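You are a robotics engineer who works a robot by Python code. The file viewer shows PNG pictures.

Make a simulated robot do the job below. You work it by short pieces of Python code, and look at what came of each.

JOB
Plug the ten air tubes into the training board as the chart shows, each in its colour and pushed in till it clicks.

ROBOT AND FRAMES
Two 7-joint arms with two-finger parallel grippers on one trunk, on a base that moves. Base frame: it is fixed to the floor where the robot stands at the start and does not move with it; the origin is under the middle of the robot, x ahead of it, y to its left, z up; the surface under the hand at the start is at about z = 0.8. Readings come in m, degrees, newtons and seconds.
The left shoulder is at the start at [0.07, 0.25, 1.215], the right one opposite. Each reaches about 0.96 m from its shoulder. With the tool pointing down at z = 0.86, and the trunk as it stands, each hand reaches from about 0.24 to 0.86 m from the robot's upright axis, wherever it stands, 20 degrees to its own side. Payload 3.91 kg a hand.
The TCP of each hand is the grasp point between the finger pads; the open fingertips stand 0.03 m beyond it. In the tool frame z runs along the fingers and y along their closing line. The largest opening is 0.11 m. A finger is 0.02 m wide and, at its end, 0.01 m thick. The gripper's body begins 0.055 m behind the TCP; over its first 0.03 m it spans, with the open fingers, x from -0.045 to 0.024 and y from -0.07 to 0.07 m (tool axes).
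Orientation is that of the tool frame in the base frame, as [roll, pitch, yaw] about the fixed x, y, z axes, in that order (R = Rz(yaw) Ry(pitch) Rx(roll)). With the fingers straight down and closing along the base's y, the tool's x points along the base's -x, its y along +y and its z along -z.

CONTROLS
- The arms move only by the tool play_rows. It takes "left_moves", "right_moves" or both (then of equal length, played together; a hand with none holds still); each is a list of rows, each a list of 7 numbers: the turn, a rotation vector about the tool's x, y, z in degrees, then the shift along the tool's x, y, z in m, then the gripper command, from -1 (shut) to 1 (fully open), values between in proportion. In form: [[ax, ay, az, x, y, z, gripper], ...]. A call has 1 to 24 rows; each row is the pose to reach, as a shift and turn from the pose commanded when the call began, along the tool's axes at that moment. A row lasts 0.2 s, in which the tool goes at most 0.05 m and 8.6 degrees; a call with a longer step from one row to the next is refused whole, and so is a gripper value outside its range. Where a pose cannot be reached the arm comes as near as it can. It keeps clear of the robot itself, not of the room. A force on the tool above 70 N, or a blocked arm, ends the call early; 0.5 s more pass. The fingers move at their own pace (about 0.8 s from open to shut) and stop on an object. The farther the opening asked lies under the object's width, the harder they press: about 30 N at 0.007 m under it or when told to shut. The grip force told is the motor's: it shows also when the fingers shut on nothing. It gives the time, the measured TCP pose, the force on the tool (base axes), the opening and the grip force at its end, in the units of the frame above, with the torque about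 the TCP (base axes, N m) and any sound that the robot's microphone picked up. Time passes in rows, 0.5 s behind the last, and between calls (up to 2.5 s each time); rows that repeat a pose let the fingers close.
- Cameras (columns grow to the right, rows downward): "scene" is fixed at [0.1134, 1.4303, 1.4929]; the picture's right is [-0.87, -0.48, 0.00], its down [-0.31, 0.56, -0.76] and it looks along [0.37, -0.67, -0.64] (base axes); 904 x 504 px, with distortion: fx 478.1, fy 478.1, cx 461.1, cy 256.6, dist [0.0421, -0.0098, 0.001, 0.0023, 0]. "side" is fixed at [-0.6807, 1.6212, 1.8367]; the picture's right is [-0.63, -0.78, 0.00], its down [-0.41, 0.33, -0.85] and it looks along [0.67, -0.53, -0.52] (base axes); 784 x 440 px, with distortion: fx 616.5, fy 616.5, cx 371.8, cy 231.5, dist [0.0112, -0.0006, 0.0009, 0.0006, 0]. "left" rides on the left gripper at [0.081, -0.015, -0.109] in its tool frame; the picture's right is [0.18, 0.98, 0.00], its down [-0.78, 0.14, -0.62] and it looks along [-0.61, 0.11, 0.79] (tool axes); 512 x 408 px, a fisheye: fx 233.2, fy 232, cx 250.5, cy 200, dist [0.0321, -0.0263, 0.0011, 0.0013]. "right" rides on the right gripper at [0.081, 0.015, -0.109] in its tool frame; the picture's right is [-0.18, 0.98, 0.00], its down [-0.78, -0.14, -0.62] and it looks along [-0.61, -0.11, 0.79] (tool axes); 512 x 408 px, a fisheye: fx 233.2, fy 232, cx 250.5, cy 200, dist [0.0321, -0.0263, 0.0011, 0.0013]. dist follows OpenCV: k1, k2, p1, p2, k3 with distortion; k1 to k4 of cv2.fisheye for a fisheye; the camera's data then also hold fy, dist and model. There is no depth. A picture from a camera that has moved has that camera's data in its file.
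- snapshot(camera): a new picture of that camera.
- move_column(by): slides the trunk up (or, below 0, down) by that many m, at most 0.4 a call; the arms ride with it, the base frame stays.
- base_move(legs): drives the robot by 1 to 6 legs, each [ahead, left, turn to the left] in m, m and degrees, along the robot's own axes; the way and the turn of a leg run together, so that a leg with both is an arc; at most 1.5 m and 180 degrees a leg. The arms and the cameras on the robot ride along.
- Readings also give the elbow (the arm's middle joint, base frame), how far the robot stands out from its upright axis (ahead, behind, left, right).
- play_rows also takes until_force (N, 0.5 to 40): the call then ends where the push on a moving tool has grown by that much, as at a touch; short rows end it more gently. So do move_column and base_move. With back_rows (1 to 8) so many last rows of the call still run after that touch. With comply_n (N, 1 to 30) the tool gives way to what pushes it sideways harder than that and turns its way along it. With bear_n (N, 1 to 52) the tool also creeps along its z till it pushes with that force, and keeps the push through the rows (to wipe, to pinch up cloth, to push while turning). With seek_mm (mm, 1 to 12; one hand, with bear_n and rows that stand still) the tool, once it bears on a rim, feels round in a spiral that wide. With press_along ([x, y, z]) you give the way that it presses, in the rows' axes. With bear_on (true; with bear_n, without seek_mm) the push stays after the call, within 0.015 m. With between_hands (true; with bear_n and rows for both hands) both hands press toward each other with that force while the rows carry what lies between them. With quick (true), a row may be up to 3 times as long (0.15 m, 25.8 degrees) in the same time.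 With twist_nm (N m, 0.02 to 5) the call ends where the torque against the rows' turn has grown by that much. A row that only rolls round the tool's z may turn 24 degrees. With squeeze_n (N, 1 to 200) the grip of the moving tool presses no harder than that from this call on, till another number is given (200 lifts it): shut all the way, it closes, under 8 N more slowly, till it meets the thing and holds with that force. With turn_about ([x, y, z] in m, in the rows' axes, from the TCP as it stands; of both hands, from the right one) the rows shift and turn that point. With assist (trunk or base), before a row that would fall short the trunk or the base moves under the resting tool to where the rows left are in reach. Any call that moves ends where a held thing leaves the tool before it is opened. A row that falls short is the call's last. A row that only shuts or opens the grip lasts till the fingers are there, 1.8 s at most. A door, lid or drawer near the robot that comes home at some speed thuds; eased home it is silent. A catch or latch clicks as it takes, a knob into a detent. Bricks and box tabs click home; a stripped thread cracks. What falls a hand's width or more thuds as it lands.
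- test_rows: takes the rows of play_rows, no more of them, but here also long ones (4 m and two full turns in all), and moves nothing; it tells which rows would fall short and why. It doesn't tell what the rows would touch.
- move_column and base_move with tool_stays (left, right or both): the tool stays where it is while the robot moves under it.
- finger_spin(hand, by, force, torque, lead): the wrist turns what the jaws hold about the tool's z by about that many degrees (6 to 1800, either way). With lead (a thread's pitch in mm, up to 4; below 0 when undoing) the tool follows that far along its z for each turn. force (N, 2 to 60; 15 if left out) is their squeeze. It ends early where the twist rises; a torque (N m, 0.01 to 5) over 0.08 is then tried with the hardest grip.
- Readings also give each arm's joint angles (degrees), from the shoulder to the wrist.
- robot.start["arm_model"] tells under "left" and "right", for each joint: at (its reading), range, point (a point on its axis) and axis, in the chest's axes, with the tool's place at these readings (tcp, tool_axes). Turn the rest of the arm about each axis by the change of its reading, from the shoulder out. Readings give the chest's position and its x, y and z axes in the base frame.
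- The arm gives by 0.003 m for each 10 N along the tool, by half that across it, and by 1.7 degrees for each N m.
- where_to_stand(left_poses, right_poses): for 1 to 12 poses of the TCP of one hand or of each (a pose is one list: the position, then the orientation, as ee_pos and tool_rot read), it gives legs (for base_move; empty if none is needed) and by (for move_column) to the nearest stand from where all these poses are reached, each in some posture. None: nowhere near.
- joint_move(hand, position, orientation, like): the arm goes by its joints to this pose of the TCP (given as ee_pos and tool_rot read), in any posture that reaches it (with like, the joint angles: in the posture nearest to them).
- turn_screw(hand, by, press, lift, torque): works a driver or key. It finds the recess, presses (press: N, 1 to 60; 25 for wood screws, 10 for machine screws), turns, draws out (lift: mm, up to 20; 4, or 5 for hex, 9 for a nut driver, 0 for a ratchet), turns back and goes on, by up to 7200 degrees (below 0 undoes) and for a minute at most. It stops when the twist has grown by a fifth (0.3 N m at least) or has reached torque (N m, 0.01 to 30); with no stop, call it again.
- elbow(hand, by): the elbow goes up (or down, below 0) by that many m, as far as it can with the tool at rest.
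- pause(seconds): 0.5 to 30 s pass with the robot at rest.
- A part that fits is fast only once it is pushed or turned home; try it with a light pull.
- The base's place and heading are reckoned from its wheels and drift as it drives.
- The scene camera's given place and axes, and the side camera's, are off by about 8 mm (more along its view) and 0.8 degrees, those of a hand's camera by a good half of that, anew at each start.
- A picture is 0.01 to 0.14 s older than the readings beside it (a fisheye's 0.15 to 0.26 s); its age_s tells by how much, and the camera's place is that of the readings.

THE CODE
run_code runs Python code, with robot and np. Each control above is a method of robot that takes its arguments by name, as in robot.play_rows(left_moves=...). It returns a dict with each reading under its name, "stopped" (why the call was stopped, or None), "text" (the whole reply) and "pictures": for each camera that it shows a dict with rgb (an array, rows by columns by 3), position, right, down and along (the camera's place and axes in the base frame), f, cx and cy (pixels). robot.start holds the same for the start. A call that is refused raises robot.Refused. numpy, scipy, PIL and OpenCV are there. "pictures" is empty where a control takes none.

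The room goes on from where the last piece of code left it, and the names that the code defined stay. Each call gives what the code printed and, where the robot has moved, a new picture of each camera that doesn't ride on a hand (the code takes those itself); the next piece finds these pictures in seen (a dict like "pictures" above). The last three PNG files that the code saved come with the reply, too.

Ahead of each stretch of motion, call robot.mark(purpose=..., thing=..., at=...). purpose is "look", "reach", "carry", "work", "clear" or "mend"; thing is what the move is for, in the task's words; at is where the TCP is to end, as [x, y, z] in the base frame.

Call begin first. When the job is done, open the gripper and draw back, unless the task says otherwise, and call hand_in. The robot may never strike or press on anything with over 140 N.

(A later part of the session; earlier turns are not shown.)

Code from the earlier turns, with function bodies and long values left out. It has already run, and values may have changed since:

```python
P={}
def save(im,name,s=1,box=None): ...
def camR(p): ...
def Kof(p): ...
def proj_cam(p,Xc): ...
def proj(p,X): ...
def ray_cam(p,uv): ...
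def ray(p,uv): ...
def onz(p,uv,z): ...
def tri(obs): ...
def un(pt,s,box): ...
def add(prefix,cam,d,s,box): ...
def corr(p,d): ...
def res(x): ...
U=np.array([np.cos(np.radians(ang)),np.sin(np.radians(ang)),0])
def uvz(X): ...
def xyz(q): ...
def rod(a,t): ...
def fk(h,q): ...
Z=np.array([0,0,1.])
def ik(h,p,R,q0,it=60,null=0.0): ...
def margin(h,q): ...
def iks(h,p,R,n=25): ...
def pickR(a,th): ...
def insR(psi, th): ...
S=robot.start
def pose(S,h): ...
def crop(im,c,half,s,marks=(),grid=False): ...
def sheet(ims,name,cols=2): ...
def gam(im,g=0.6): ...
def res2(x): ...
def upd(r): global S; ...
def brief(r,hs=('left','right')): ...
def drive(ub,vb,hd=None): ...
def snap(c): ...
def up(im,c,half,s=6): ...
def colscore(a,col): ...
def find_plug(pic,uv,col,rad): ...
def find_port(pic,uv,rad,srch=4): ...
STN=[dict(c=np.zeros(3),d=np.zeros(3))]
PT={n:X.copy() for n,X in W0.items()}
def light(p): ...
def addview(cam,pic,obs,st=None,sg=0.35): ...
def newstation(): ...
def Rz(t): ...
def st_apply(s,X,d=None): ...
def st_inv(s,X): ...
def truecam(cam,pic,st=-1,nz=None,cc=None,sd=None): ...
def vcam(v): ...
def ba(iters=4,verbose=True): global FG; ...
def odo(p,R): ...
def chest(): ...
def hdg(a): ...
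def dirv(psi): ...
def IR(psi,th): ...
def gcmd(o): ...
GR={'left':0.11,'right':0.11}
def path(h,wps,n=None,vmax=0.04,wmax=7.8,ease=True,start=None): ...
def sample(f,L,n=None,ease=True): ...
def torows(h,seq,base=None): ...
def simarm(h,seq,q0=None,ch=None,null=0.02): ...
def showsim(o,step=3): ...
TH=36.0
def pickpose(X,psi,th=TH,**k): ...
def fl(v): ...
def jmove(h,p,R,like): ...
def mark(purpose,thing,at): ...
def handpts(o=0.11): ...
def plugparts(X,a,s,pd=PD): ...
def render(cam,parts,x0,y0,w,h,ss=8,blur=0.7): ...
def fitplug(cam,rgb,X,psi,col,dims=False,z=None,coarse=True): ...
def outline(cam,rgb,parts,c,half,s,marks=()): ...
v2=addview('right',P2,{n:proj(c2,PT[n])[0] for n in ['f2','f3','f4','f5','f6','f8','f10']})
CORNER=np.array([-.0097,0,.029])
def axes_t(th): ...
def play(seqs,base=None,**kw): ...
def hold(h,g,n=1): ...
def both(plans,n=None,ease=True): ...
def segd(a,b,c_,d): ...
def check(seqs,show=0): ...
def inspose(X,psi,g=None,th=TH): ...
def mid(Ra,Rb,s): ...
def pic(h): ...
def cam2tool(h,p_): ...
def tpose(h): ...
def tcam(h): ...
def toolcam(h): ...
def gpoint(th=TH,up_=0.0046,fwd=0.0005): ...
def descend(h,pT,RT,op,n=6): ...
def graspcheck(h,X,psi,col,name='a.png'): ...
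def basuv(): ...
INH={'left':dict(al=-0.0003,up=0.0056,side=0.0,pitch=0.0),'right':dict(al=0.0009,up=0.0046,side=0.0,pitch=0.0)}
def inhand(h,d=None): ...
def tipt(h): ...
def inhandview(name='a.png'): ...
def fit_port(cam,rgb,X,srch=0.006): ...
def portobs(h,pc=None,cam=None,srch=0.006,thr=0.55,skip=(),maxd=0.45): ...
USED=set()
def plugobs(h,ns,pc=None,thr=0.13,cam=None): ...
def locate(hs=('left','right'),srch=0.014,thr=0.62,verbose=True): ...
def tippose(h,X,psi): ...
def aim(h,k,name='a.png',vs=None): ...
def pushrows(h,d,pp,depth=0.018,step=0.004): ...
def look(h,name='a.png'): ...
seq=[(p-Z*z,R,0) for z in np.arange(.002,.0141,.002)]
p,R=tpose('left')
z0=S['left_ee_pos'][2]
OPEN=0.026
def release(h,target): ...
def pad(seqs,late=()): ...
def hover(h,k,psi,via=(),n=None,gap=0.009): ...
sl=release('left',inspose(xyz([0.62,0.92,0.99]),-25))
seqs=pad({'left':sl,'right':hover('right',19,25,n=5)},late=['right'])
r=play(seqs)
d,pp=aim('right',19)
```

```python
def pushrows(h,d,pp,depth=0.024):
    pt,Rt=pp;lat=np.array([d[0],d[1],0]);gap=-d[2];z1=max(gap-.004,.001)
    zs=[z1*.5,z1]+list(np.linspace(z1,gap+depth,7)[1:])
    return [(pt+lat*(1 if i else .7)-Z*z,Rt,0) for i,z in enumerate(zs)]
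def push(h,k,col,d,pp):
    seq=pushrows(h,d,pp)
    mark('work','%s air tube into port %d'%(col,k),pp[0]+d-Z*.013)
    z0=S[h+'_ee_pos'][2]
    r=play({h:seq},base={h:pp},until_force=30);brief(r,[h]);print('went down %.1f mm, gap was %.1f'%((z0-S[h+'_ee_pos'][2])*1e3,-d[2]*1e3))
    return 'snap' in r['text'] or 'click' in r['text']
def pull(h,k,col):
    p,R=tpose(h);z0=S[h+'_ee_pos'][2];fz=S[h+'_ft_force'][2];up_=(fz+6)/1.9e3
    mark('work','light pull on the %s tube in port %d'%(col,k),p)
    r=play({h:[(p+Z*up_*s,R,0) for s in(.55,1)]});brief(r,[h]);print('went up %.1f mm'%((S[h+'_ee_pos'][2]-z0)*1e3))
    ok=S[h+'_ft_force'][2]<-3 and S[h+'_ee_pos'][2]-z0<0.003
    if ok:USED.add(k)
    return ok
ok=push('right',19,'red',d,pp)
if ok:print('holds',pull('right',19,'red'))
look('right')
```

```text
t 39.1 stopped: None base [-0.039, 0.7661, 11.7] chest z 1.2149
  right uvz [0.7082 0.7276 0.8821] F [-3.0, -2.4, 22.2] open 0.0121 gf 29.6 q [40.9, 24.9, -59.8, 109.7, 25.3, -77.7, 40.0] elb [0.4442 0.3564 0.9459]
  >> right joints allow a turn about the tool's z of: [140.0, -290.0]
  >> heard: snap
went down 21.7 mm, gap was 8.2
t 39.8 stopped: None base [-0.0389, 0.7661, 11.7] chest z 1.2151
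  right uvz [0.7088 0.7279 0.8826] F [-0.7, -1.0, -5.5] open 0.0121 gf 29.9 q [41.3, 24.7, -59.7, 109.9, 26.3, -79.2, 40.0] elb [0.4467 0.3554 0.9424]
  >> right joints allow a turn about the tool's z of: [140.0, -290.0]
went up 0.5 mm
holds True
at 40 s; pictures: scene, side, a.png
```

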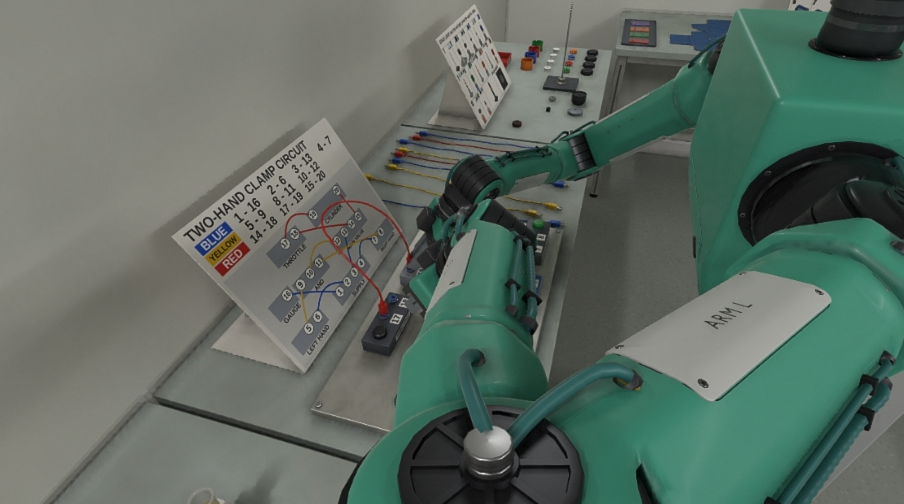

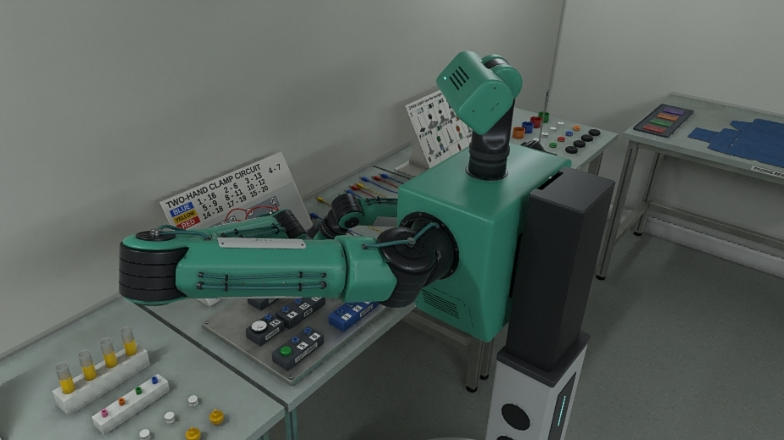

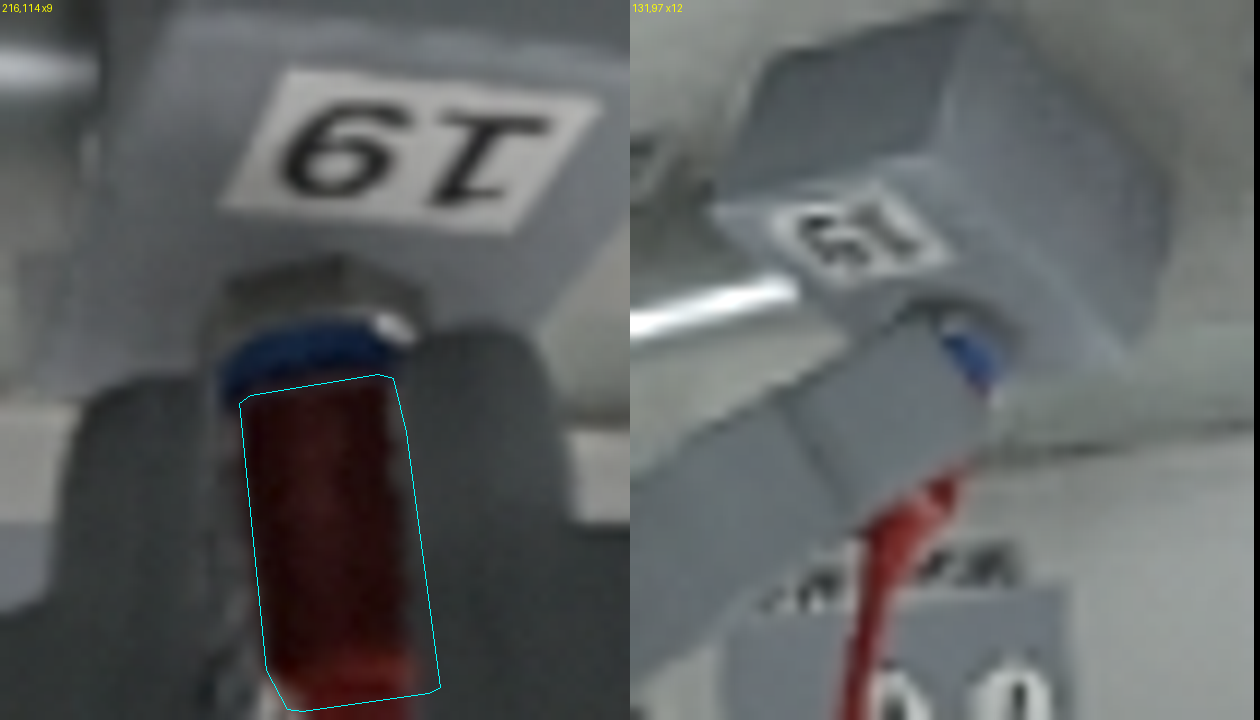

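```python
sr=release('right',inspose(xyz([0.65,0.66,0.99]),25))
check({'right':sr})
mark('clear','red air tube 17-19',sr[-1][0])
r=play({'right':sr});brief(r)
save(pic('left'),'l.png',2);save(pic('right'),'r.png',2)
```

```text
right rows 8 ik ok True min margin 14 end q [ 48  33 -53 130  39 -95  46] min elbow z 0.94 hand min z 0.850 max u 0.737 v 0.546..0.774
arm gap min 0.253; plug distance max 0.261 end 0.261
every row is in reach
t 42.1 stopped: None base [-0.0389, 0.7661, 11.7] chest z 1.2169
  left uvz [0.6071 0.9472 1.0093] F [1.0, -0.4, 0.5] open 0.0259 gf 0.1 q [111.0, 56.6, -124.8, 139.5, 46.8, -54.2, 73.8] elb [0.4274 1.3347 1.2882]
  right uvz [0.6374 0.6705 1.013 ] F [0.1, 0.0, -1.5] open 0.0257 gf 0.0 q [46.3, 32.3, -51.2, 130.9, 38.3, -96.4, 44.5] elb [0.4535 0.3097 0.9888]
  >> right joints allow a turn about the tool's z of: [160.0, -280.0]
at 42 s; pictures: scene, side, l.png, r.png
```

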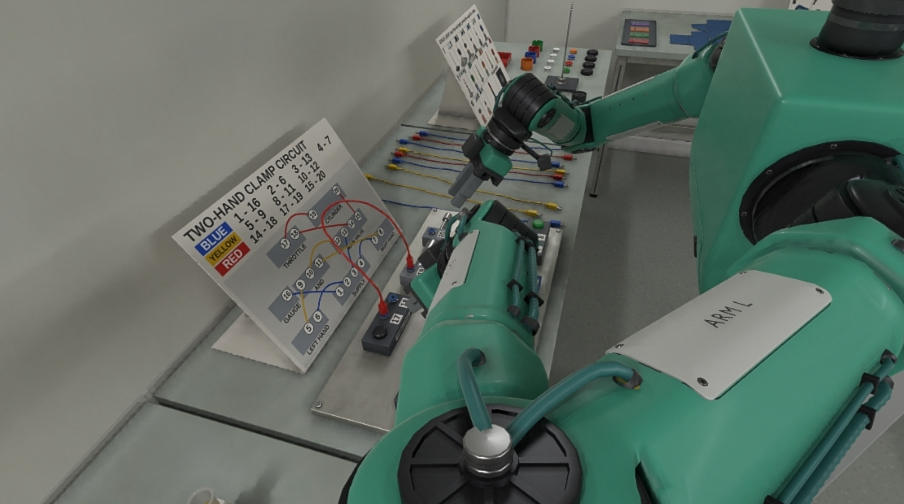

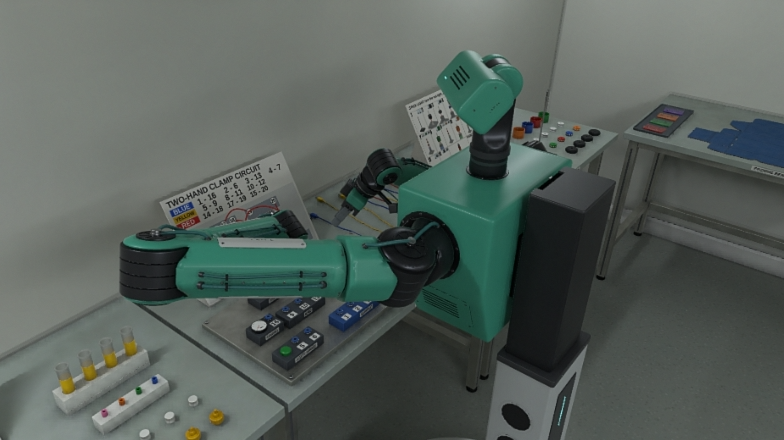

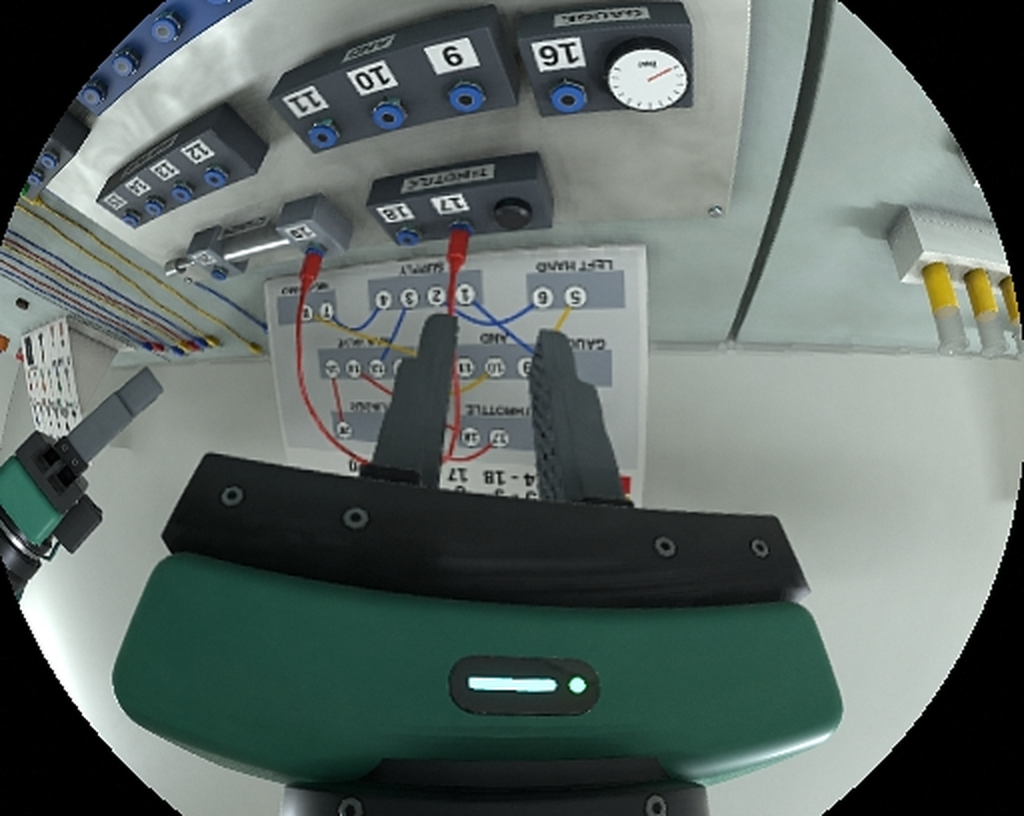

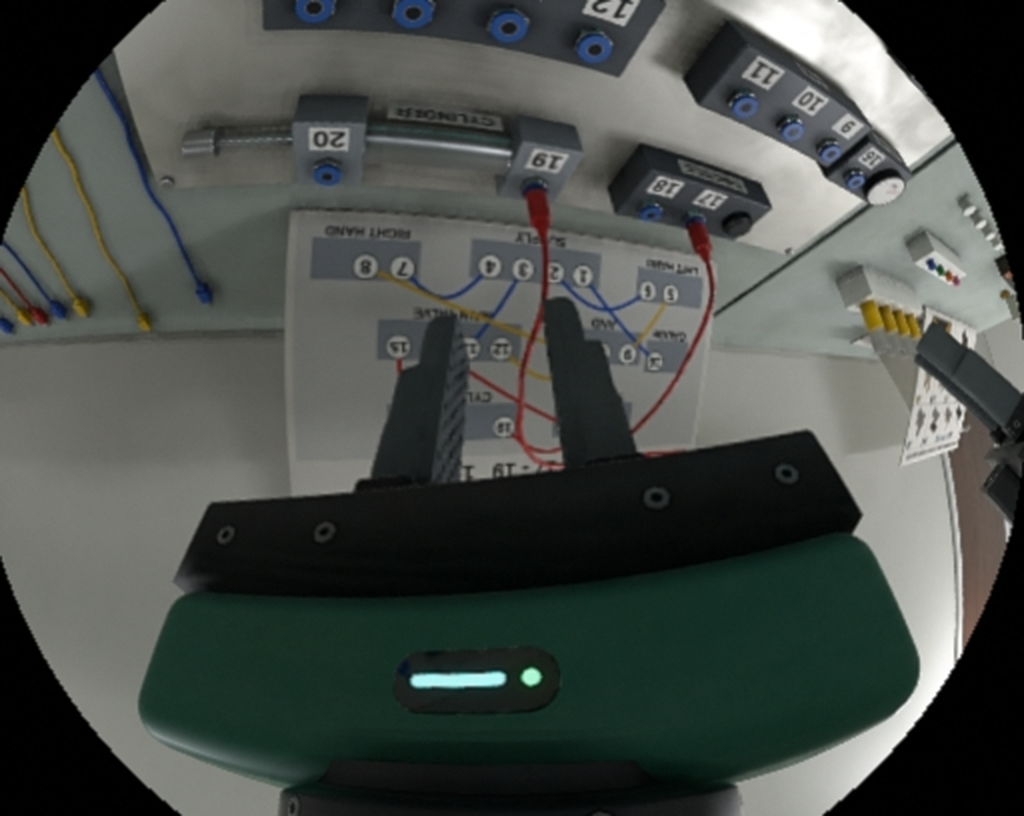

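```python
locate(srch=0.005)
Csc=truecam('scene',P['scene']);Csd=truecam('side',P['side'])
sc_=snap('scene');sd_=snap('side')
sheet([crop(gam(sc_,.8),(530,70),(110,70),5),crop(gam(sd_,.8),(490,125),(110,70),5)],'a.png',1)
b=onz(Csc,(562,84),0.81)[0];print('rod foot',uvz(b))
for z in[1.0,1.05,1.1,1.15]:print(z,proj(Csc,[b[0],b[1],z]),proj(Csd,[b[0],b[1],z]))
print('chart2 foot',uvz(onz(Csc,[(483,130),(428,124),(510,84)],0.8)))
print('chart1 foot',uvz(onz(Csc,[(304.5,373.5),(401.5,231)],0.8)))
for c_,nm in[(vcam(v2),'v2')]:print(uvz(onz(c_,[(403,181),(54,213),(55,315)],0.8)))
```

```text
left ports ['p9', 'p10', 'p11', 'p12', 'p13', 'p14', 'p16', 'p18'] bad [] rms 0.18 nz [ 0.2 -0.5  0.4 -1.5 -0.3  1.1]
right ports ['p9', 'p10', 'p11', 'p12', 'p13', 'p16', 'p18', 'p20'] bad [] rms 0.13 nz [-0.1 -0.4 -0.2 -0.9 -0.2  0.2]
station [-0.0021 -0.0211  0.0026] z {'p': 0.8518, 'n': 0.8064, 's': 0.8183}
rod foot [ 0.5702 -0.4431  0.81  ]
1.0 [[569.5681  28.7863]] [[543.23   111.1585]]
1.05 [[571.7789  12.7709]] [[545.316  98.454]]
1.1 [[574.0931  -3.9448]] [[547.4522  85.4557]]
1.15 [[576.5177 -21.4089]] [[549.6404  72.1531]]
chart2 foot [[ 0.7622 -0.0177  0.8   ]
 [ 0.9464 -0.0114  0.8   ]
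 [ 0.7616 -0.4203  0.8   ]]
chart1 foot [[0.8218 0.9707 0.8   ]
 [0.8134 0.5493 0.8   ]]
[[ 0.9508 -0.0156  0.8   ]
 [ 1.0008  0.5534  0.8   ]
 [ 0.8116  0.5602  0.8   ]]
at 42 s; pictures: a.png
```

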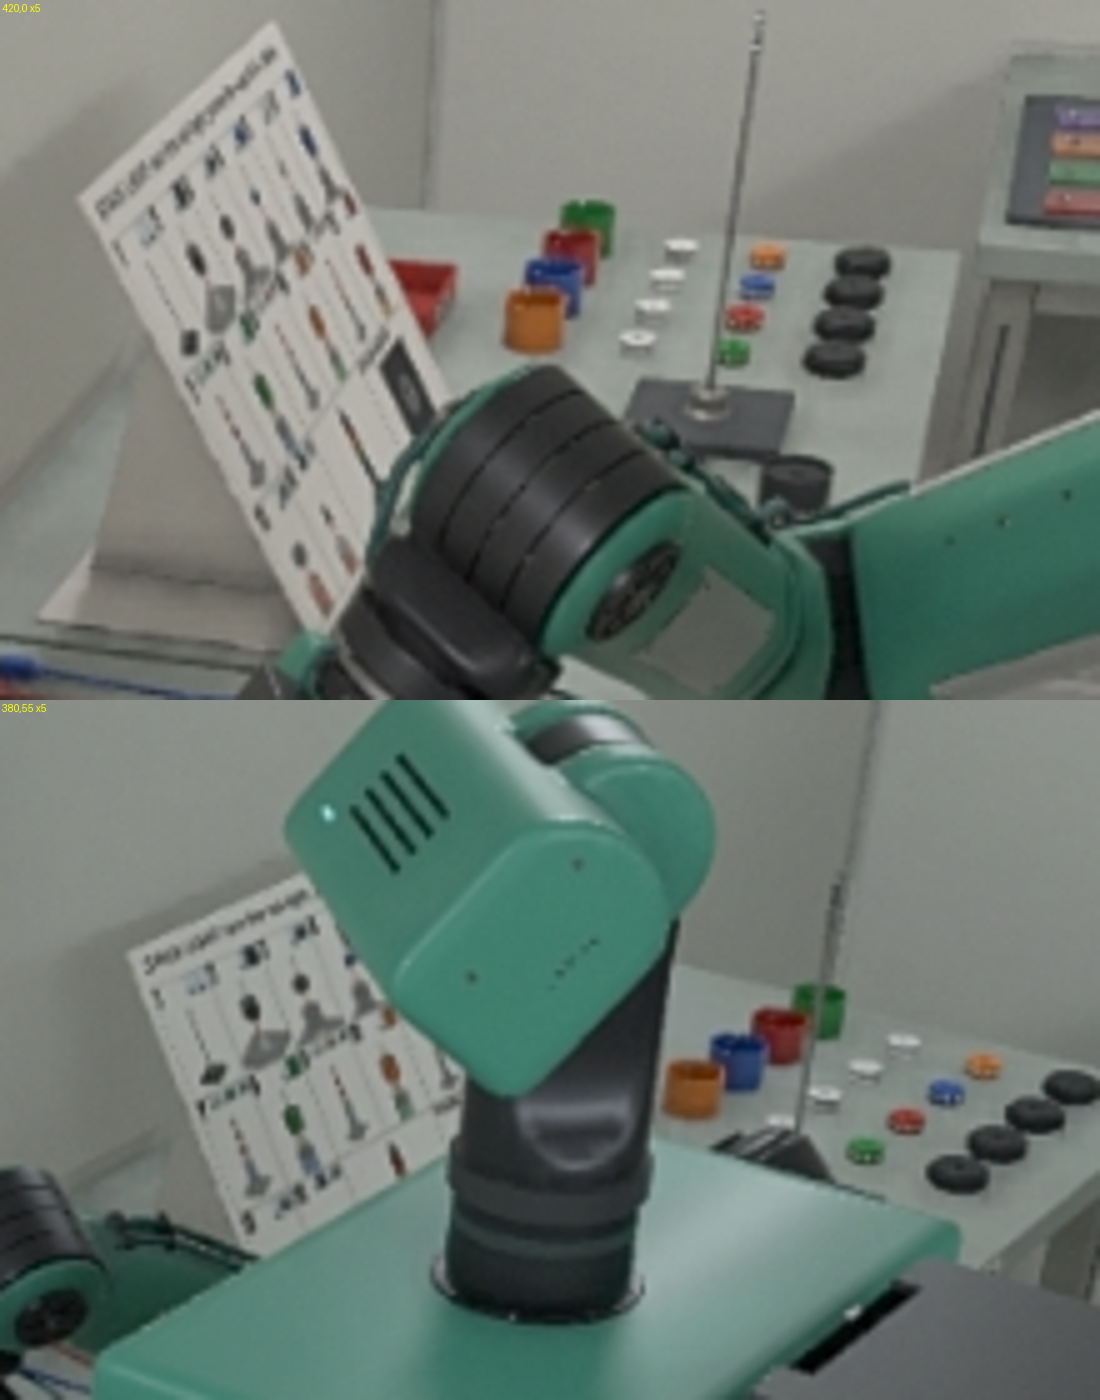

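```python
def tpose(h):
    p1,R1=cam2tool(h,pic(h));p2,R2=pose(S,h);p=(p1+p2)/2;R=mid(R1,R2,.5);s=STN[-1];return st_apply(s,p),Rz(s['d'][2])@R
def tcam(h):
    p,R=tpose(h);q=dict(toolcam(h));q['position']=p+R@q['position']
    for k in('right','down','along'):q[k]=R@q[k]
    return q
def grid(o,a,b,n,m): return np.array([np.array(o)+np.array(a)*s+np.array(b)*t for s in np.linspace(0,1,n) for t in np.linspace(0,1,m)])
OBST={'rod':xyz(grid([.572,-.455,.8],[0,0,.285],[0,0,0],20,1)),
 'chart1':xyz(np.r_[grid([.815,.548,.8],[.145,0,.27],[0,.43,0],22,30),grid([.815,.552,.8],[.19,0,0],[0,0,0],12,1)]),
 'chart2':xyz(np.r_[grid([.76,-.015,.8],[.15,0,.27],[0,-.41,0],22,28),grid([.76,-.015,.8],[.19,0,0],[0,0,0],12,1)]),
 'wall':xyz(grid([1.05,-.2,.8],[0,0,.5],[0,1.4,0],18,50))}
BLOCKS=[(.465,.523,.662,.836),(.476,.533,.892,1.03),(.475,.532,.468,.606),(.576,.633,.78,.918),(.575,.632,.556,.732),(.586,.643,.92,1.02),(.686,.743,.781,.92),(.686,.743,.565,.74)]
OBST['blocks']=xyz(np.concatenate([grid([a,c_,.844],[b-a,0,0],[0,d-c_,0],6,14) for a,b,c_,d in BLOCKS]+[grid([.495,.485,.855],[.024,0,0],[0,.024,0],3,3),grid([.495,.99,.855],[.024,0,0],[0,.024,0],3,3)]))
def archpts(k1,k2,lean=0.0):
    A=PT['p%d'%k1]+Z*.032;B=PT['p%d'%k2]+Z*.032;D=np.linalg.norm(B-A);e=(B-A)/D;n=np.cross(e,Z)
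    if n@U<0:n=-n
    s=np.linspace(0,1,41);best=None
    for c_ in np.linspace(-.6,1.2,91):
        th=np.pi/2*(1-2*s)+c_*np.sin(2*np.pi*s);x=np.r_[0,np.cumsum(np.cos(th[:-1]/2+th[1:]/2))]*.424/40;y=np.r_[0,np.cumsum(np.sin(th[:-1]/2+th[1:]/2))]*.424/40
        if best is None or abs(x[-1]-D)<best[0]:best=(abs(x[-1]-D),x,y)
    _,x,y=best;H=y.max();ph=np.radians(lean)*1.5*(1-(1-np.linspace(0,1,30))**2)
    ys=np.linspace(0,H,30);dz=np.r_[0,np.cumsum(np.cos(ph[1:]))]*H/29;dn=np.r_[0,np.cumsum(np.sin(ph[1:]))]*H/29
    return np.r_[A+x[:,None]*e+np.interp(y,ys,dz)[:,None]*Z+np.interp(y,ys,dn)[:,None]*n,[A-Z*.01,A-Z*.02,B-Z*.01,B-Z*.02]]
def showarch(names=None):
    ims=[]
    for c_,cam,ctr,hf,s in[('scene',Csc,(450,265),(165,165),3),('side',Csd,(330,250),(125,125),4)]:
        mk=[tuple(u) for n in OBST if n[0]=='a' for u in proj(cam,OBST[n][::2])]
        ims.append(crop(gam(snap(c_),.8),ctr,hf,s,mk))
    sheet(ims,'arch.png')
def boxd(q,lo,hi): return np.linalg.norm(np.maximum(0,np.maximum(np.array(lo)-q,q-np.array(hi))),axis=1)
def capd(q,a,b,r):
    t=np.clip((q-a)@(b-a)/max((b-a)@(b-a),1e-9),0,1);return np.linalg.norm(q-a-t[:,None]*(b-a),axis=1)-r
def clear(h,o,g,pts):
    q=(pts-o['tcp'])@o['R'];sy=-1 if h=='left' else 1;w=max(g,.012)/2
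    return {'fing':min(boxd(q,[-.011,-w-.016,-.055],[.011,w+.016,.008]).min(),boxd(q,[-.01,-w-.01,0],[.01,w+.01,.029]).min()),
     'body':min(boxd(q,[-.045,-.07,-.11],[.024,.07,-.055]).min(),boxd(q,[-.06,-.03,-.12],[-.03,.03,-.075]).min(),capd(q,np.array([0,0,-.12]),np.array([0,0,-.15]),.04).min()),
     'cam':min(capd(q,np.array([.092,sy*.017,-.123]),np.array([.092,sy*.017,-.123]),.026).min(),capd(q,np.array([.035,0,-.13]),np.array([.09,sy*.017,-.123]),.008).min()),
     'wrist':capd(pts,o['wr'],o['wr'],.058).min(),'fore':capd(pts,o['elb'],o['wr'],.048).min(),'elb':min(capd(pts,o['elb'],o['elb'],.08).min(),capd(pts,o['sh'],o['elb'],.06).min())}
def obstacles(h,sim,gs,lim=0.03):
    out=[]
    for n,pts in OBST.items():
        best=min(((d,part,i) for i,(o,g) in enumerate(zip(sim,gs)) for part,d in clear(h,o,g,pts).items()))
        if best[0]<lim:out.append('%s:%s %.0fmm@%d'%(n,best[1],best[0]*1e3,best[2]))
    return out
def check(seqs,show=0,test=True,ch=None,q0=None):
    sims={};N=len(list(seqs.values())[0])
    for h in('left','right'):
        s=seqs.get(h) or hold(h,GR[h],1)
        sims[h]=simarm(h,s,ch=ch,q0=q0[h] if q0 else None)
        if h in seqs:
            print(h,'rows',len(s),'ik',all(o['ok'] for o in sims[h]),'margin',round(min(margin(h,o['q']) for o in sims[h])),'end q',np.round(sims[h][-1]['q']).astype(int),'elb',np.round(uvz(sims[h][-1]['elb']),2),'near:',obstacles(h,sims[h],[g for _,_,g in s]))
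            if show:showsim(sims[h],show)
        else:sims[h]=sims[h]*N
    dm=[min(segd(a1,a2,b1,b2) for a1,a2 in[(l['elb'],l['wr']),(l['wr'],l['tcp'])] for b1,b2 in[(r_['elb'],r_['wr']),(r_['wr'],r_['tcp'])]) for l,r_ in zip(sims['left'],sims['right'])]
    dt=[np.linalg.norm(l['tcp']+l['R']@gpoint()-r_['tcp']-r_['R']@gpoint()) for l,r_ in zip(sims['left'],sims['right'])]
    txt=robot.test_rows(**{h+'_moves':torows(h,s) for h,s in seqs.items()})['text'] if test and N<=24 else 'untested'
    print('arm gap %.3f@%d; plug dist max %.3f end %.3f;'%(min(dm),np.argmin(dm),max(dt),dt[-1]),txt)
    check.sims=sims
    return txt.startswith('every row')
def checkdrive(legs):
    ub,vb=basuv();way=[np.array([ub,vb])]+[np.array(l) for l in legs]
    offs=[xyz([*(a+(b-a)*s-way[0]),0]) for a,b in zip(way[:-1],way[1:]) for s in np.linspace(0,1,25)]
    for h in('left','right'):
        o=simarm(h,hold(h,GR[h]),null=0)[0]
        sim=[{k:(v+d if k in('elb','wr','sh','tcp') else v) for k,v in o.items()} for d in offs]
        print('drive',h,'near:',obstacles(h,sim,[GR[h]]*len(sim)))
DRIFT=np.array([0.,-0.027])
def go(legs):
    """legs: true bench coordinates of the base"""
    b=np.array(basuv());b0=b.copy();L=[]
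    hd=np.radians(S['robot x, y, heading'][2])+STN[-1]['d'][2]
    for l in legs:
        d=xyz([*(np.array(l)-b),0])[:2];b=np.array(l)
        L.append(fl([d[0]*np.cos(hd)+d[1]*np.sin(hd),-d[0]*np.sin(hd)+d[1]*np.cos(hd),0]))
    r=upd(robot.base_move(legs=L));newstation()
    STN[-1]['d'][:2]+=xyz([*(DRIFT*(np.array(basuv())-b0)),0])[:2]
    print('base',np.round(basuv(),3),'hdg',r['robot x, y, heading'][2],'stopped',r['stopped']);return r
OBST['a17']=archpts(17,19,30);showarch()
checkdrive([(0.125,0.28)])
mark('reach','second red air tube',PT['n5'])
r=go([(0.125,0.28)]);brief(r)
```

```text
drive left near: []
drive right near: []
base [0.128 0.286] hdg 11.3 stopped None
t 45.2 stopped: None base [0.0681, 0.3155, 11.3] chest z 1.2159
  left uvz [0.6121 0.4744 1.0101] F [-0.8, -0.1, 0.2] open 0.0259 gf 0.0 q [111.1, 56.6, -124.8, 139.4, 46.8, -54.1, 73.8] elb [0.4346 0.8613 1.2891]
  right uvz [0.6406 0.1976 1.0117] F [0.8, -0.3, -0.4] open 0.0257 gf 0.1 q [46.0, 32.4, -51.2, 130.9, 38.0, -95.8, 44.5] elb [ 0.4504 -0.1646  0.9845]
at 45 s; pictures: scene, side, arch.png
```

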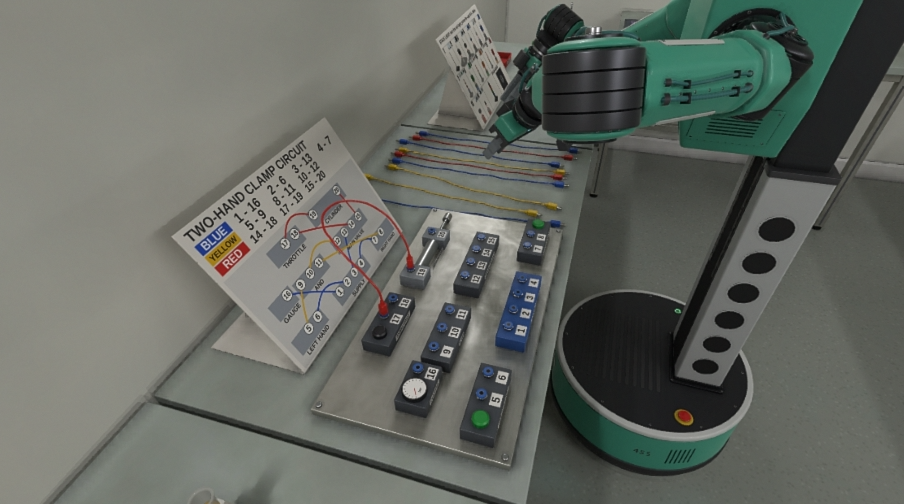

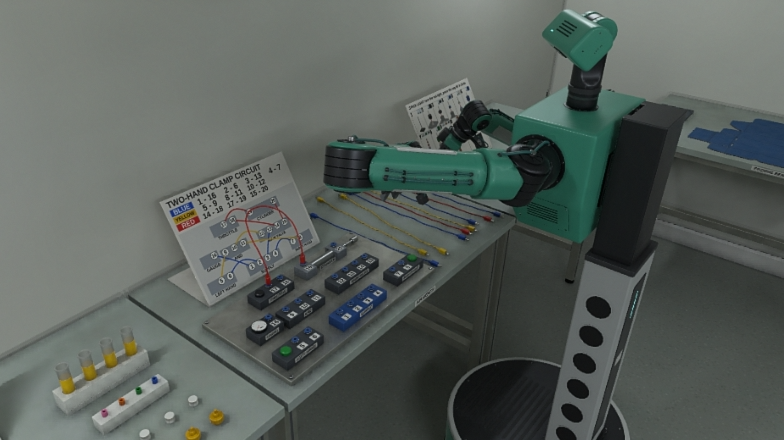

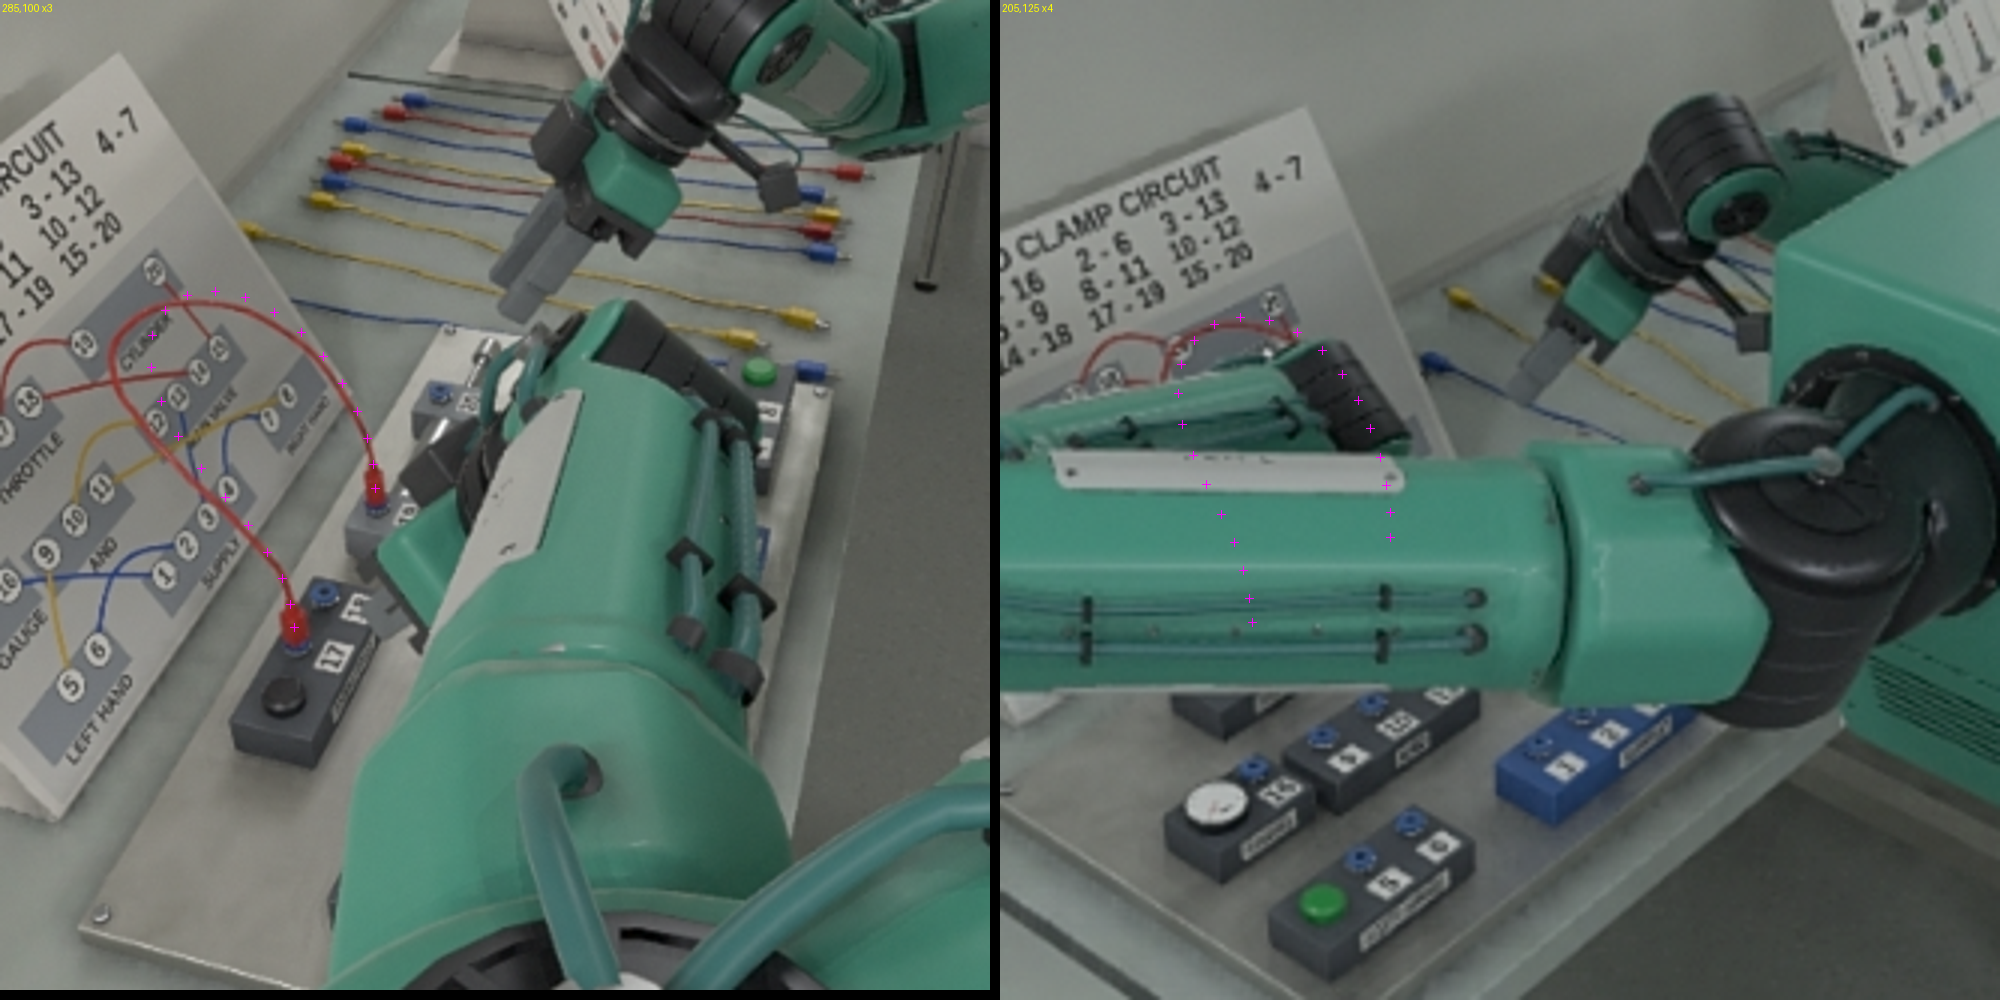

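```python
OBST['a17']=archpts(17,19,36)
def swivel(h,p,R,q0,zel,ch=None):
    c,Rc=ch or chest();pc,Rl=Rc.T@(p-c),Rc.T@R;q,ok=ik(h,pc,Rl,q0)
    for i in range(60):
        t,Rt,pts,axs=fk(h,q);J=np.r_[np.cross(axs,t-pts).T,axs.T];nv=np.linalg.svd(J)[2][-1]
        ez=(c+Rc@pts[3])[2];dz=(fk(h,q+nv*.5)[2][3]-pts[3])[2]/.5
        if abs(ez-zel)<.003 or abs(dz)<1e-5:break
        qn,ok=ik(h,pc,Rl,q+nv*np.clip((zel-ez)/dz,-4,4))
        if not ok or margin(h,qn)<min(8,margin(h,q)):break
        q=qn
    return q
def jsim(h,q1,n=16):
    c,Rc=chest();q0=np.array(S[h+'_joint angles']);out=[]
    for s in np.linspace(0,1,n):
        q=q0+(q1-q0)*s;t,Rt,pts,_=fk(h,q);out.append(dict(q=q,ok=True,elb=c+Rc@pts[3],wr=c+Rc@pts[5],sh=c+Rc@pts[1],tcp=c+Rc@t,R=Rc@Rt))
    return out
k=5;vt=uvz(PT['f%d'%k])[1]
pW=xyz([0.89,vt-0.04,1.02]);RW=pickR(dirv(0),TH)
qW=swivel('right',pW,RW,[85,36,-105,88,30,-42,-100],1.31);print(qW)
js=jsim('right',qW);showsim(js);print(obstacles('right',js,[.026]*16))
```

```text
[ 105.9321   21.0002 -126.0585   91.2263   40.5652  -50.5291  -79.219 ]
0 True [ 46  32 -51 131  38 -96  44] tcp [0.63 0.19 1.01] wr [0.53 0.14 1.16] elb [ 0.45 -0.17  0.98]
3 True [ 58  30 -66 123  39 -87  20] tcp [0.66 0.24 1.  ] wr [0.56 0.19 1.15] elb [ 0.5  -0.16  1.03]
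6 True [ 70  28 -81 115  39 -78  -5] tcp [0.7  0.27 0.99] wr [0.59 0.22 1.13] elb [ 0.53 -0.14  1.09]
9 True [ 82  26 -96 107  40 -69 -30] tcp [0.75 0.27 0.97] wr [0.63 0.23 1.11] elb [ 0.56 -0.13  1.16]
12 True [  94   23 -111   99   40  -60  -54] tcp [0.81 0.24 0.98] wr [0.68 0.22 1.11] elb [ 0.57 -0.11  1.23]
15 True [ 106   21 -126   91   41  -51  -79] tcp [0.89 0.17 1.02] wr [0.74 0.17 1.13] elb [ 0.56 -0.1   1.31]
[]
at 45 s; pictures: none, as the robot has not moved
```

```python
mark('reach','far plug of the second red air tube',pW)
r=jmove('right',pW,RW,qW);brief(r,['right'])
def prepick(X,psi,dz=0.045):
    p,R=pickpose(X,psi);return p+Z*dz,R
pL,RL=prepick(PT['n5'],180)
p0,R0=tpose('left')
f,L=path('left',[(pL+xyz([0.01,0.03,0.05]),mid(R0,RL,.8),.03),(pL,RL,0.04)]);sl=sample(f,L)
if check({'left':sl}):
    mark('reach','near plug of the second red air tube',pL)
    r=play({'left':sl});brief(r,['left'])
    def measure(h,X,psi,col,name='a.png',others=()):
        cam=tcam(h);F=fitplug(cam,pic(h)['rgb'],X,psi,col,z=0.8062)
        print('plug',np.round(uvz(F['X']),4),'moved',np.round(uvz(F['X']-X)*1e3,1)[:2],'psi %.1f rms %.2f'%(F['psi'],F['rms']))
        outline(cam,gam(pic(h),.7),F['parts'],F['uv'],(90,55),5).save(name);return F
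    F=measure('left',PT['n5'],180,'r');F4=measure('left',PT['n4'],180,'y','b.png')
```

```text
t 48.3 stopped: None base [0.0681, 0.3156, 11.3] chest z 1.2173
  right uvz [0.8961 0.1779 1.0191] F [0.2, 0.6, 0.2] open 0.0257 gf 0.1 q [105.3, 22.3, -124.6, 92.2, 40.0, -51.5, -80.0] elb [ 0.5613 -0.1019  1.3083]
left rows 13 ik True margin 6 end q [  75    6 -106   81  131  -86   68] elb [0.59 0.55 1.11] near: []
arm gap 0.138@10; plug dist max 0.443 end 0.443; every row is in reach
t 51.7 stopped: None base [0.0681, 0.3156, 11.3] chest z 1.2147
  left uvz [0.515  0.2207 0.8707] F [-0.4, 0.0, -0.2] open 0.0397 gf 0.0 q [79.8, 5.1, -111.7, 82.7, 135.6, -82.5, 66.6] elb [0.5963 0.5521 1.136 ]
  >> left joints allow a turn about the tool's z of: [250.0, -120.0]
plug [0.4913 0.2168 0.8062] moved [-2.1  2.7] psi 179.2 rms 0.12
Traceback (most recent call last):
  File "code42", line 16, in <module>
    F=measure('left',PT['n5'],180,'r');F4=measure('left',PT['n4'],180,'y','b.png')
                                          ~~~~~~~^^^^^^^^^^^^^^^^^^^^^^^^^^^^^^^^^
  File "code42", line 14, in measure
    print('plug',np.round(uvz(F['X']),4),'moved',np.round(uvz(F['X']-X)*1e3,1)[:2],'psi %.1f rms %.2f'%(F['psi'],F['rms']))
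                              ~^^^^^
TypeError: 'NoneType' object is not subscriptable
at 52 s; pictures: scene, side, a.png
```

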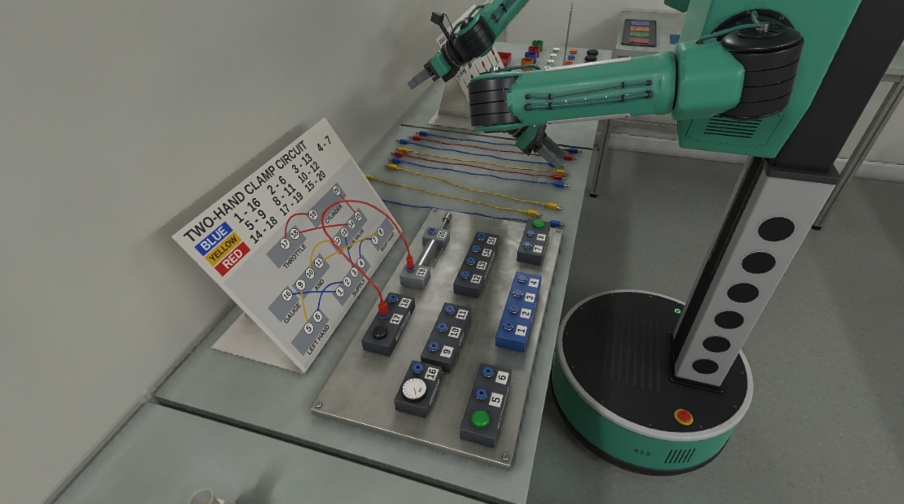

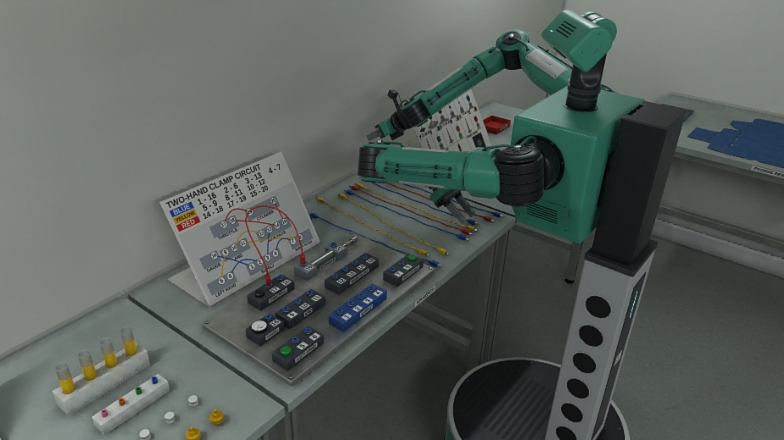

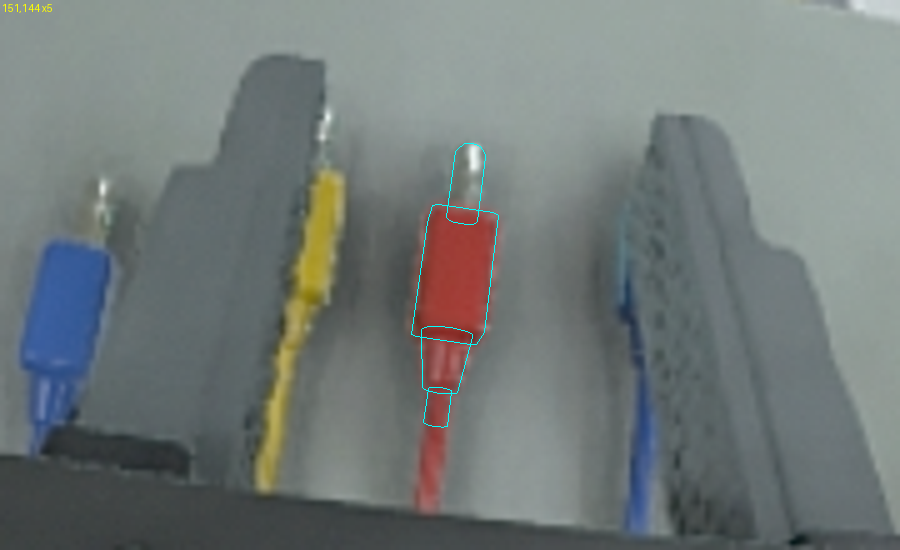

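```python
ZP=0.8062
def measure(h,X,psi,col,name='a.png'):
    cam=tcam(h);F=fitplug(cam,pic(h)['rgb'],X,psi,col,z=ZP)
    if F is None:
        print('plug not found');save(pic(h),name,2);return None
    print('plug',np.round(uvz(F['X']),4),'moved',np.round(uvz(F['X']-X)*1e3,1)[:2],'psi %.1f rms %.2f'%(F['psi'],F['rms']))
    outline(cam,gam(pic(h),.7),F['parts'],F['uv'],(90,55),5).save(name);return F
CN={'r':'red','b':'blue','y':'yellow'}
def grasp(h,F,col,op=0.023,name='b.png'):
    pT,RT=pickpose(F['X'],F['psi'],up_=0.0047)
    mark('reach','%s plug of the %s air tube'%('near' if h=='left' else 'far',CN[col]),pT)
    r=play({h:descend(h,pT,RT,op)})
    return closeon(h,F,col,name)
def closeon(h,F,col,name='b.png'):
    p,R=tpose(h);cam=tcam(h);G=fitplug(cam,pic(h)['rgb'],F['X'],F['psi'],col,z=ZP)
    a,n=axes_t(TH);g=R.T@(G['X']-p)-CORNER;al,sd_,up_=g@a,g[1],g@n;dpsi=(G['psi']-hdg(R@a)+180)%360-180;pit=np.degrees(np.arcsin((R@a)[2]))
    print(h,'along %.1f side %.1f up %.1f dpsi %.1f rms %.2f pitch %.2f'%(al*1e3,sd_*1e3,up_*1e3,dpsi,G['rms'],pit),'F',S[h+'_ft_force'],'stopped',S['stopped'])
    outline(cam,gam(pic(h),.7),G['parts'],G['uv'],(60,50),5).save(name)
    if not(-.002<al<.003 and abs(sd_)<.003 and .0028<up_<.007 and abs(dpsi)<8 and np.linalg.norm(S[h+'_ft_force'])<6):print('NOT CLOSED');return False
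    r=play({h:hold(h,0.0)});print('closed: opening',S[h+'_opening'],'grip',S[h+'_finger_force'],'F',S[h+'_ft_force'])
    INH[h].update(al=al,up=float(np.clip((up_+.0047)/2,.0035,.0056)),pitch=-pit*0)
    return 0.0105<S[h+'_opening']<0.0135
ok=grasp('left',F,'r',0.019)
```

```text
left along 1.7 side 0.8 up 5.3 dpsi -0.1 rms 0.13 pitch -0.09 F [0.1, 0.1, -0.3] stopped None
closed: opening 0.0121 grip 29.9 F [0.4, 0.2, 0.2]
at 54 s; pictures: scene, side, b.png
```

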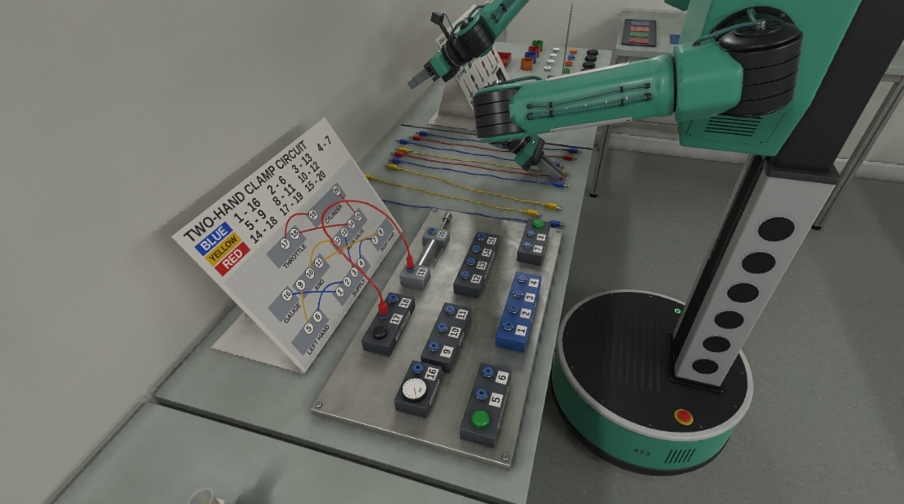

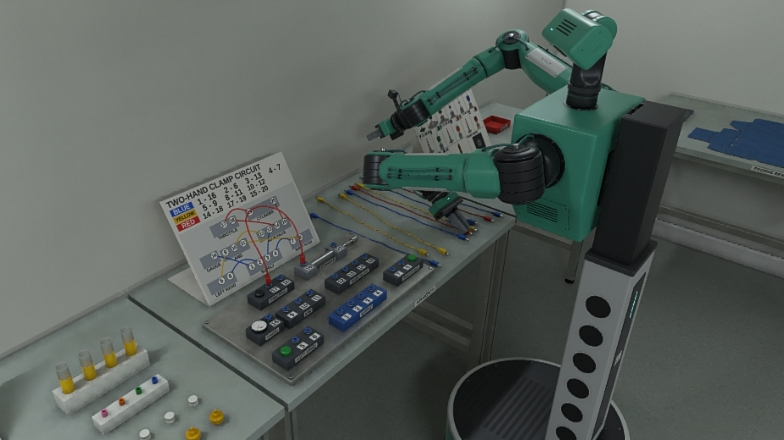

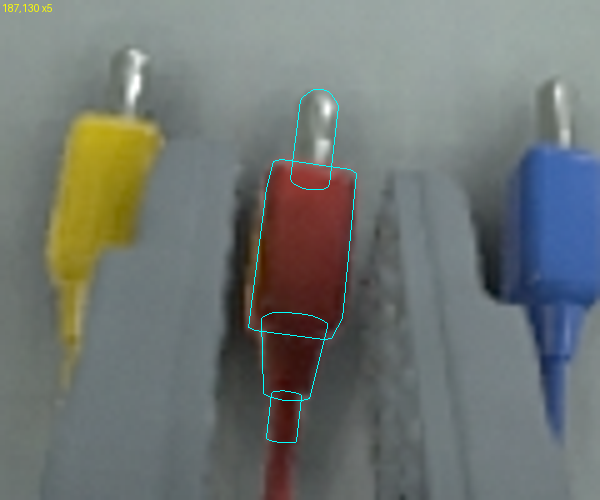

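```python
def liftnear(Xn,Xf,du=-0.015,dv=0.07,h_=0.065,drag=0.052,dvf=0.005,psif=0,pitch=54):
    p0,R0=tpose('left');R1=IR(-8,TH-90+pitch);g=gpoint()
    X1=Xn+xyz([du,dv,h_]);p1=X1-R1@g
    Rm=mid(R0,R1,.12);pm=Xn+xyz([du*.3,dv*.05,.03])-Rm@g
    Xe=Xf+xyz([-drag,dvf,0]);pR,RR=prepick(Xe,psif,0.05)
    return both({'left':([(pm,Rm,0),(p1,R1,0)],0,1),'right':([(pR,RR,0.045)],0.4,1)}),Xe
seqs,Xe=liftnear(F['X'],PT['f5'])
if check(seqs):
    mark('carry','red air tube',seqs['left'][-1][0])
    r=play(seqs);brief(r)
    save(pic('right'),'r.png',2)
    crop(snap('scene'),(470,150),(120,70),5).save('c.png')
    FR=measure('right',Xe,0,'r')
```

```text
left rows 9 ik True margin 18 end q [  98   12 -120  126   79  -62  108] elb [0.59 0.59 1.26] near: []
right rows 9 ik True margin 23 end q [  85   16 -118   80   25  -54  -76] elb [ 0.58 -0.06  1.17] near: []
arm gap 0.175@2; plug dist max 0.457 end 0.436; every row is in reach
t 56.5 stopped: None base [0.0681, 0.3156, 11.3] chest z 1.2143
  left uvz [0.4761 0.2955 0.9001] F [0.0, -0.4, -0.2] open 0.0121 gf 30.1 q [105.7, 7.1, -125.5, 126.6, 82.6, -53.9, 109.5] elb [0.5904 0.5711 1.3084]
  right uvz [0.8934 0.2219 0.8797] F [0.0, 1.4, 0.0] open 0.0448 gf 0.0 q [90.5, 13.9, -125.9, 81.9, 27.0, -52.0, -70.0] elb [ 0.5879 -0.0441  1.2065]
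  >> left joints allow a turn about the tool's z of: [280.0, -60.0]
  >> right joints allow a turn about the tool's z of: [320.0, -120.0]
plug [0.9004 0.2176 0.8062] moved [-6.1  0.9] psi -9.2 rms 0.07
at 57 s; pictures: scene, side, r.png, c.png, a.png
```

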